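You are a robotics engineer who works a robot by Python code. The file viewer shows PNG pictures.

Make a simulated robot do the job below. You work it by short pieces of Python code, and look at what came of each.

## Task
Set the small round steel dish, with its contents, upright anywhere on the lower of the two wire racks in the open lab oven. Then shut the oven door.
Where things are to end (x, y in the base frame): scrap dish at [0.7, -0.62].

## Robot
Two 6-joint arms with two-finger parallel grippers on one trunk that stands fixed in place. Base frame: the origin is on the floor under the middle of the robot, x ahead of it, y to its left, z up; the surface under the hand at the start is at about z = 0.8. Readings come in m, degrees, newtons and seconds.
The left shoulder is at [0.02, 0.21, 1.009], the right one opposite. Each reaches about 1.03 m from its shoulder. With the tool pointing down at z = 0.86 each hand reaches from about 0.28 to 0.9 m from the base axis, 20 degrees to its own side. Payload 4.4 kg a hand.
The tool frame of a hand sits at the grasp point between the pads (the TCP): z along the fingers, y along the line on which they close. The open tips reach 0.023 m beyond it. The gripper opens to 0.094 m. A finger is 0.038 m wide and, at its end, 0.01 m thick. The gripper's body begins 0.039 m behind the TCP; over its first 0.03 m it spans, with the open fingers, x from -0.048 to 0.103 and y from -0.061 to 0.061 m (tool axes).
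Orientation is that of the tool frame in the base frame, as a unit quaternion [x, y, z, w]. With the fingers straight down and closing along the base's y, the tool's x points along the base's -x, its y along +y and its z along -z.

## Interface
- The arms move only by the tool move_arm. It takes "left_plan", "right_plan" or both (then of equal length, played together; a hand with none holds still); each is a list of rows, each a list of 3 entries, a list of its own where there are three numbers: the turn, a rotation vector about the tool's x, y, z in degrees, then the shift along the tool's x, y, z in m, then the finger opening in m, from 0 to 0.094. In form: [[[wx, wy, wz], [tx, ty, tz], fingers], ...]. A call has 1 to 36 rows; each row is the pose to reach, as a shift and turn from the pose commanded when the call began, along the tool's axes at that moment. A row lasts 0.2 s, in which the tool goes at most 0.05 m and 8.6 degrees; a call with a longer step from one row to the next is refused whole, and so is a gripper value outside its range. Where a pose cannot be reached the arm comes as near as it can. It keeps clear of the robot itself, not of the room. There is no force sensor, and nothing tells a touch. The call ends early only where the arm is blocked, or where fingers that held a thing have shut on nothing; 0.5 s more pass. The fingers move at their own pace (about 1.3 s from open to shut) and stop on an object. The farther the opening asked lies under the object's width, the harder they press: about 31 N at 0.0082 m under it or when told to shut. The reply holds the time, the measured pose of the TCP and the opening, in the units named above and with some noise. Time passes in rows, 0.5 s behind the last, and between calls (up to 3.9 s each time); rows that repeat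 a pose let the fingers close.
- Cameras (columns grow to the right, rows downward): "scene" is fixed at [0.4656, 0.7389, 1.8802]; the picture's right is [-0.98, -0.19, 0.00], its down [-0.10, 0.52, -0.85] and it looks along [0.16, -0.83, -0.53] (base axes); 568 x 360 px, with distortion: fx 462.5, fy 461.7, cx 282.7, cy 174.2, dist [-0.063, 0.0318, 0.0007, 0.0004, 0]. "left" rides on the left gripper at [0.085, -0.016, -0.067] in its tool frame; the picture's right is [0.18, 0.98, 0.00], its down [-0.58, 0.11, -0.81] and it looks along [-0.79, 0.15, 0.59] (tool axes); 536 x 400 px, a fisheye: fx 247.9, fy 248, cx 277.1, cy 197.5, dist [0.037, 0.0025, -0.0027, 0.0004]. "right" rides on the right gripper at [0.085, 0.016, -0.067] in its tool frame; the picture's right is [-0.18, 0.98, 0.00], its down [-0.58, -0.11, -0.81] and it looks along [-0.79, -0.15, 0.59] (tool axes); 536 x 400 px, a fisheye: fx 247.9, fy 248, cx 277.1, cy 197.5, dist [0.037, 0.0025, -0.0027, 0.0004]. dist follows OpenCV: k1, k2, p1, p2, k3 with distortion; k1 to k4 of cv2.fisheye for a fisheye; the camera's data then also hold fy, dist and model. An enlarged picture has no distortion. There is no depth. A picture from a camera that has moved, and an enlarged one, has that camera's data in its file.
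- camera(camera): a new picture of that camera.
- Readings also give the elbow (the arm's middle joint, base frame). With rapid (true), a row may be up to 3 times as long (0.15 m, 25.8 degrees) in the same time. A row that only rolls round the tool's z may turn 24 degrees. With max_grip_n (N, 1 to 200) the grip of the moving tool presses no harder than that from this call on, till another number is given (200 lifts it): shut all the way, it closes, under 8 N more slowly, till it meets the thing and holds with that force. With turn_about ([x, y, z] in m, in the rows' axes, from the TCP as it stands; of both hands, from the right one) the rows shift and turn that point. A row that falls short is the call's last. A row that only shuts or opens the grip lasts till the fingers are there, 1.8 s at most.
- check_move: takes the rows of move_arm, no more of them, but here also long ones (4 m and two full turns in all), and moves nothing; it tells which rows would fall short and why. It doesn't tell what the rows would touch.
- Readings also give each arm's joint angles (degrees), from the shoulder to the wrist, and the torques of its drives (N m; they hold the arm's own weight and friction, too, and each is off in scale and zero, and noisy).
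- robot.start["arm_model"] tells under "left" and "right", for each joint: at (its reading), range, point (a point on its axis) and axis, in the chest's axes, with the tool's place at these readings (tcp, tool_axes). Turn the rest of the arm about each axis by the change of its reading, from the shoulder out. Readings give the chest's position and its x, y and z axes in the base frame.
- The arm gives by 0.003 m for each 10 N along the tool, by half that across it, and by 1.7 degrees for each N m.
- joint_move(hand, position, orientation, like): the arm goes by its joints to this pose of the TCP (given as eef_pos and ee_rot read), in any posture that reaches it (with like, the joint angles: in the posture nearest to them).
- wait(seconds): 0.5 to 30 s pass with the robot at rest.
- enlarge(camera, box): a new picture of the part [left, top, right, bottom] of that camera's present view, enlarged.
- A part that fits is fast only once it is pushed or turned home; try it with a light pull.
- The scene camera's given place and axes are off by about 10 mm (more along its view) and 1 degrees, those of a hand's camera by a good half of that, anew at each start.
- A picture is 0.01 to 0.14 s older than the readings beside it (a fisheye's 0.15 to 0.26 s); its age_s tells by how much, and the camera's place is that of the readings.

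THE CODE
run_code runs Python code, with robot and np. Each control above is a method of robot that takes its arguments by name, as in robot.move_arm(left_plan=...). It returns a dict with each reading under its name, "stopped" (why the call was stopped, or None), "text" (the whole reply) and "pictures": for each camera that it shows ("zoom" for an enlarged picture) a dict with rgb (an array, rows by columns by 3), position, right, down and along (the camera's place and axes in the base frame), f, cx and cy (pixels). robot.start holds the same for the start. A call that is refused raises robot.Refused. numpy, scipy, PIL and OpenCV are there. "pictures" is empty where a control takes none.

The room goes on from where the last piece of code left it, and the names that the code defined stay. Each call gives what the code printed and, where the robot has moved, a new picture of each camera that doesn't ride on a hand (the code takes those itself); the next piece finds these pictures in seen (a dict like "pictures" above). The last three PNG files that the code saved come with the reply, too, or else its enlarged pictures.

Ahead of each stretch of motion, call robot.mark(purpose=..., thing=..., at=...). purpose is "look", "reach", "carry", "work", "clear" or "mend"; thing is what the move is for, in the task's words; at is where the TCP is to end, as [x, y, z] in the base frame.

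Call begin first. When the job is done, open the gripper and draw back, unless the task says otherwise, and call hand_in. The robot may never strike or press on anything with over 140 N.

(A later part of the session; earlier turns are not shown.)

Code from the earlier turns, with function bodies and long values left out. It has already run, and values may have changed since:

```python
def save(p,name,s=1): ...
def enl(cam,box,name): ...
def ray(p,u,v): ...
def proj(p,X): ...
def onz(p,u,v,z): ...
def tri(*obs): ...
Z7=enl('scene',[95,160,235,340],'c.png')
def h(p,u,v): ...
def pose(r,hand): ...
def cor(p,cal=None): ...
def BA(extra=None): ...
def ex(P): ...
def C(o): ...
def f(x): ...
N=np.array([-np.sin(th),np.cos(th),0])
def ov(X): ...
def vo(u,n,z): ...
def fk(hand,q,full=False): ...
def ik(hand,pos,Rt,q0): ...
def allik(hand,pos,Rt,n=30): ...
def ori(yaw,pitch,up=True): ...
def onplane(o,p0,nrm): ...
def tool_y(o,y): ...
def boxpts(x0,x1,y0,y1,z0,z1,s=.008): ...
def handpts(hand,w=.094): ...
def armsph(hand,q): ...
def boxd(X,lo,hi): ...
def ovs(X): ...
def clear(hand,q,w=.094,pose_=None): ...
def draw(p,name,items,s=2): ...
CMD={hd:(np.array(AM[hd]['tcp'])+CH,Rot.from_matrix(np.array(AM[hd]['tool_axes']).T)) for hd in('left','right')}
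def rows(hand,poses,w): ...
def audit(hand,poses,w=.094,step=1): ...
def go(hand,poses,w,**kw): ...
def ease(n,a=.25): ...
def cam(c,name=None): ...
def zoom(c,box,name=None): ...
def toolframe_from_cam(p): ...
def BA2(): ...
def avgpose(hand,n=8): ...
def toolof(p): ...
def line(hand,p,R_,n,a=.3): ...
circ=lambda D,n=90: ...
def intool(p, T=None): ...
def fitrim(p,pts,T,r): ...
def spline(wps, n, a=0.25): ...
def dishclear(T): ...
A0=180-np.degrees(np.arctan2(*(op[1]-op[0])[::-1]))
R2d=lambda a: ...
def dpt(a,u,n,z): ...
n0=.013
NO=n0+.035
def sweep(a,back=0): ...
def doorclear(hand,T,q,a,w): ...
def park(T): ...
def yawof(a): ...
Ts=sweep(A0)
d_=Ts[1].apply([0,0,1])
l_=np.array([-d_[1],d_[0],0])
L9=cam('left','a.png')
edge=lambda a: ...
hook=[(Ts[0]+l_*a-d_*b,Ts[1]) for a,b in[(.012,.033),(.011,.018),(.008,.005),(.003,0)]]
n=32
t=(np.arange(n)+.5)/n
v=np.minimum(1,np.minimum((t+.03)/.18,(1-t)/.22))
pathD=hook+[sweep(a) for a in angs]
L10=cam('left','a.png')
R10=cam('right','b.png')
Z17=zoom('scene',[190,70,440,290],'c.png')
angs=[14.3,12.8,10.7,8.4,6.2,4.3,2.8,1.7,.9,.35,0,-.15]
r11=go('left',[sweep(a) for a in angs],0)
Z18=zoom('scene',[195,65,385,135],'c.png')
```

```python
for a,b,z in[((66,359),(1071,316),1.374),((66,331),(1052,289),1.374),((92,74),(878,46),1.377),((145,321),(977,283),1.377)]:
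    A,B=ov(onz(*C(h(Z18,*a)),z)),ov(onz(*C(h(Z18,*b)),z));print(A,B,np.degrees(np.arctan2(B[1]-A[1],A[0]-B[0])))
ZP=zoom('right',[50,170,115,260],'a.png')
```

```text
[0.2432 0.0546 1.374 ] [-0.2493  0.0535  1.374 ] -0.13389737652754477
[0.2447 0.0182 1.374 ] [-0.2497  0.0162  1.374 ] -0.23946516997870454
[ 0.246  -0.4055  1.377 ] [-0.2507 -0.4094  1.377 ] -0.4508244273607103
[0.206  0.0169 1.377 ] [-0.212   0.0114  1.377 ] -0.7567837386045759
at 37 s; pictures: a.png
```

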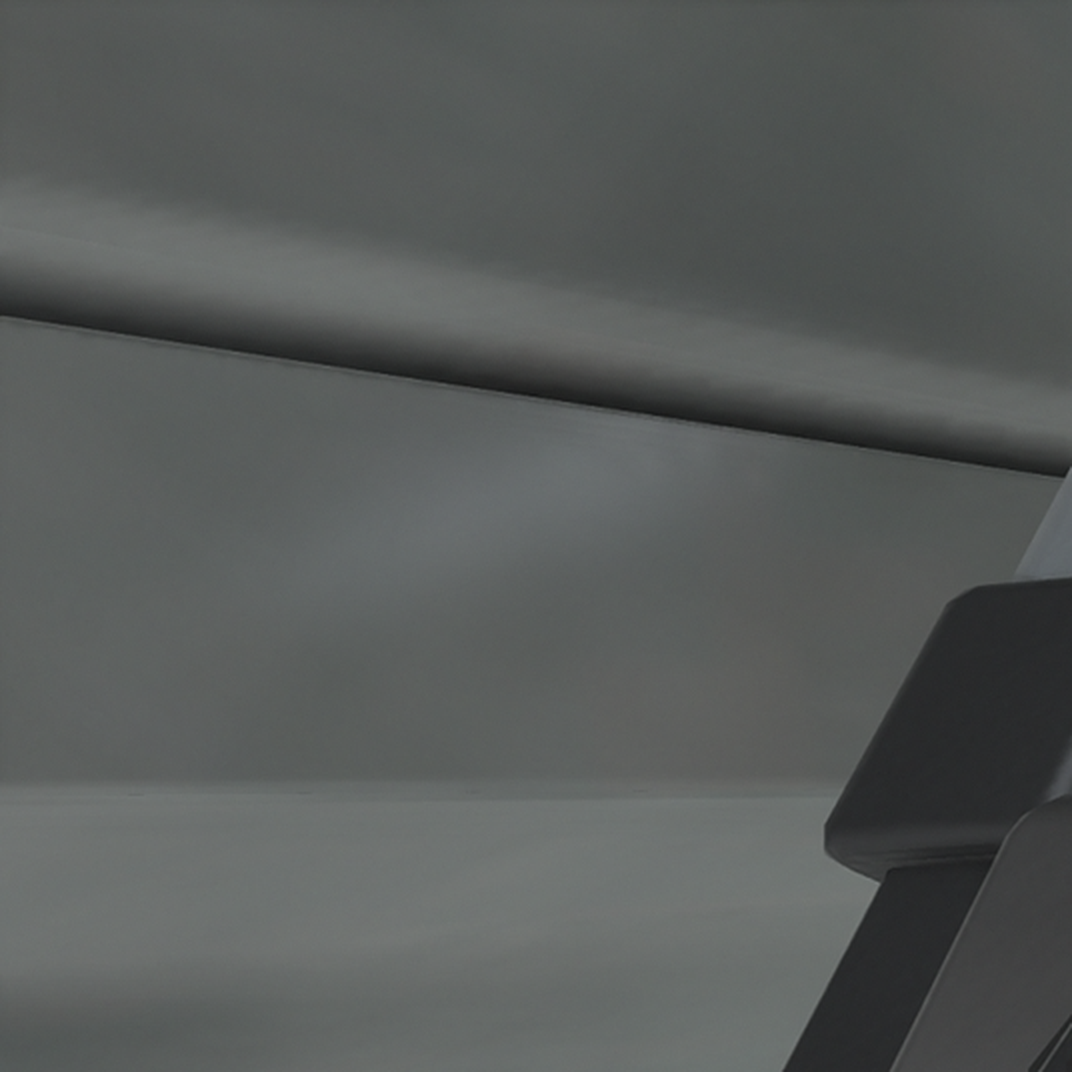

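```python
pc,Rc=CMD['left'];END=pc+N*.14
path=line('left',END,Rc,9)
robot.mark(purpose='clear',thing='oven door',at=END.tolist())
r12=go('left',path,[0,0,0,.02,.04,.06,.08,.094,.094])
ZQ=zoom('right',[50,170,115,260],'a.png');Z19=zoom('scene',[195,65,465,260],'b.png');Z20=zoom('scene',[255,130,325,185])
q_=dict(Z20);q_['rgb']=np.clip(Z20['rgb']*2.2,0,255).astype(np.uint8);save(q_,'c.png',2)
```

```text
stopped None t 39.0 pos [ 0.4279 -0.4151  0.9879] err [ 0.0005 -0.0001 -0.0021] rot err [0.0526 0.0616 0.0084] w 0.0942 
 q [ -42.5   63.     0.    95.7  134.5   54.1 -167.3] tau [-8.03, -32.26, 0.6, -8.15, 0.94, 1.18, -0.09] []
at 39 s; pictures: scene, a.png, b.png, c.png
```

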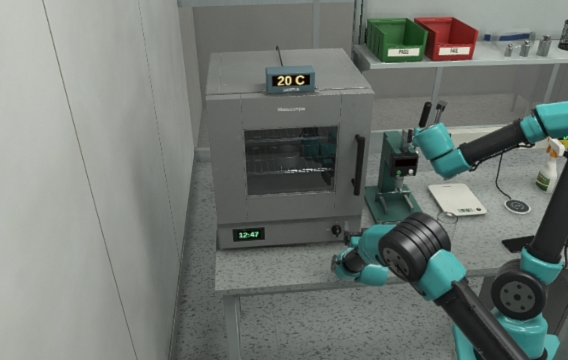

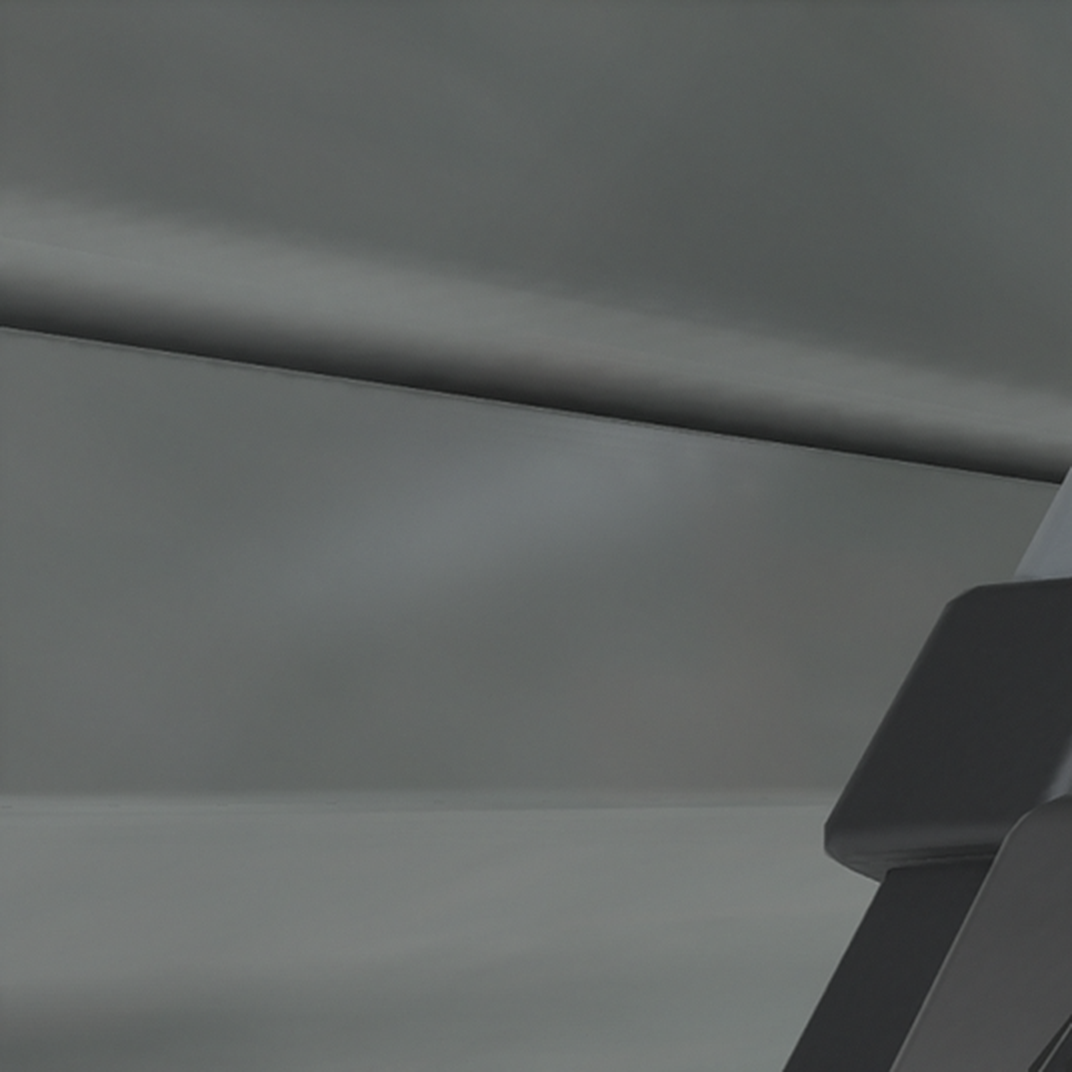

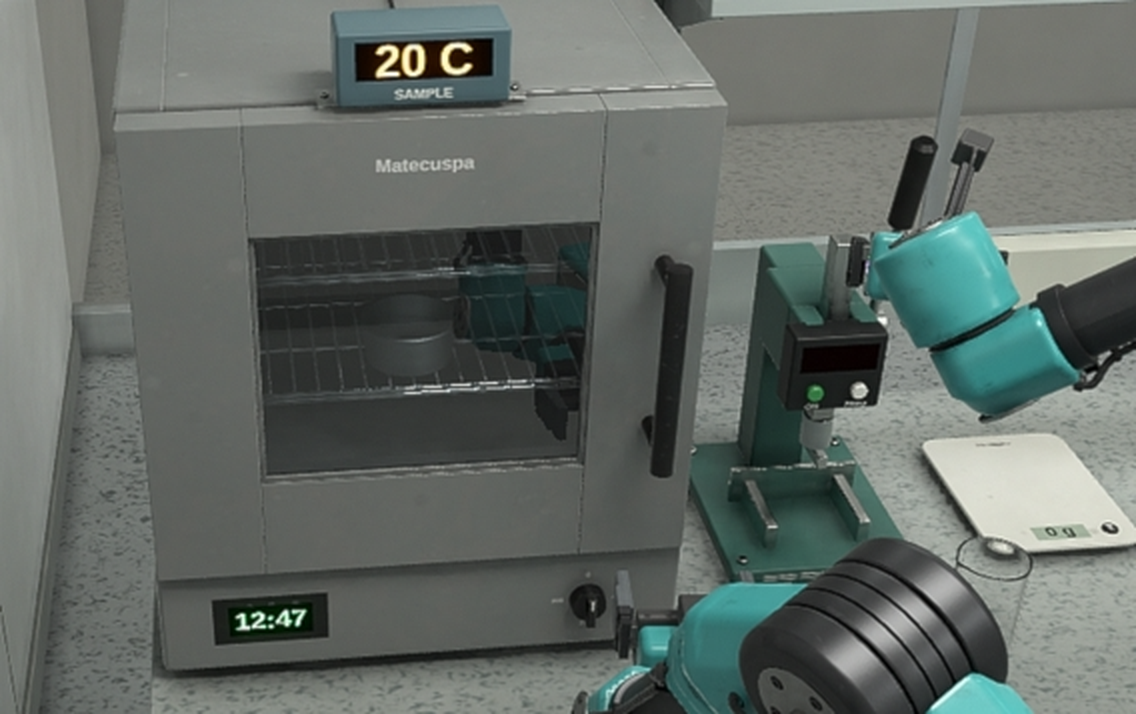

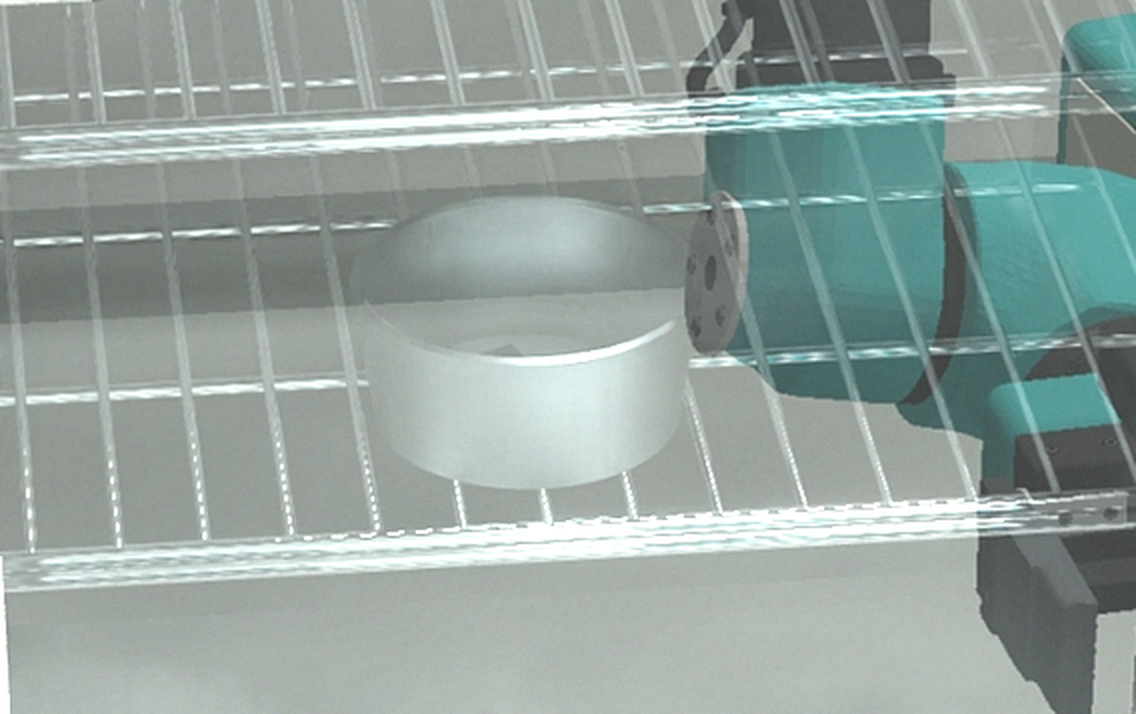

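Request:
hand_in()

```text
Handed in.
```

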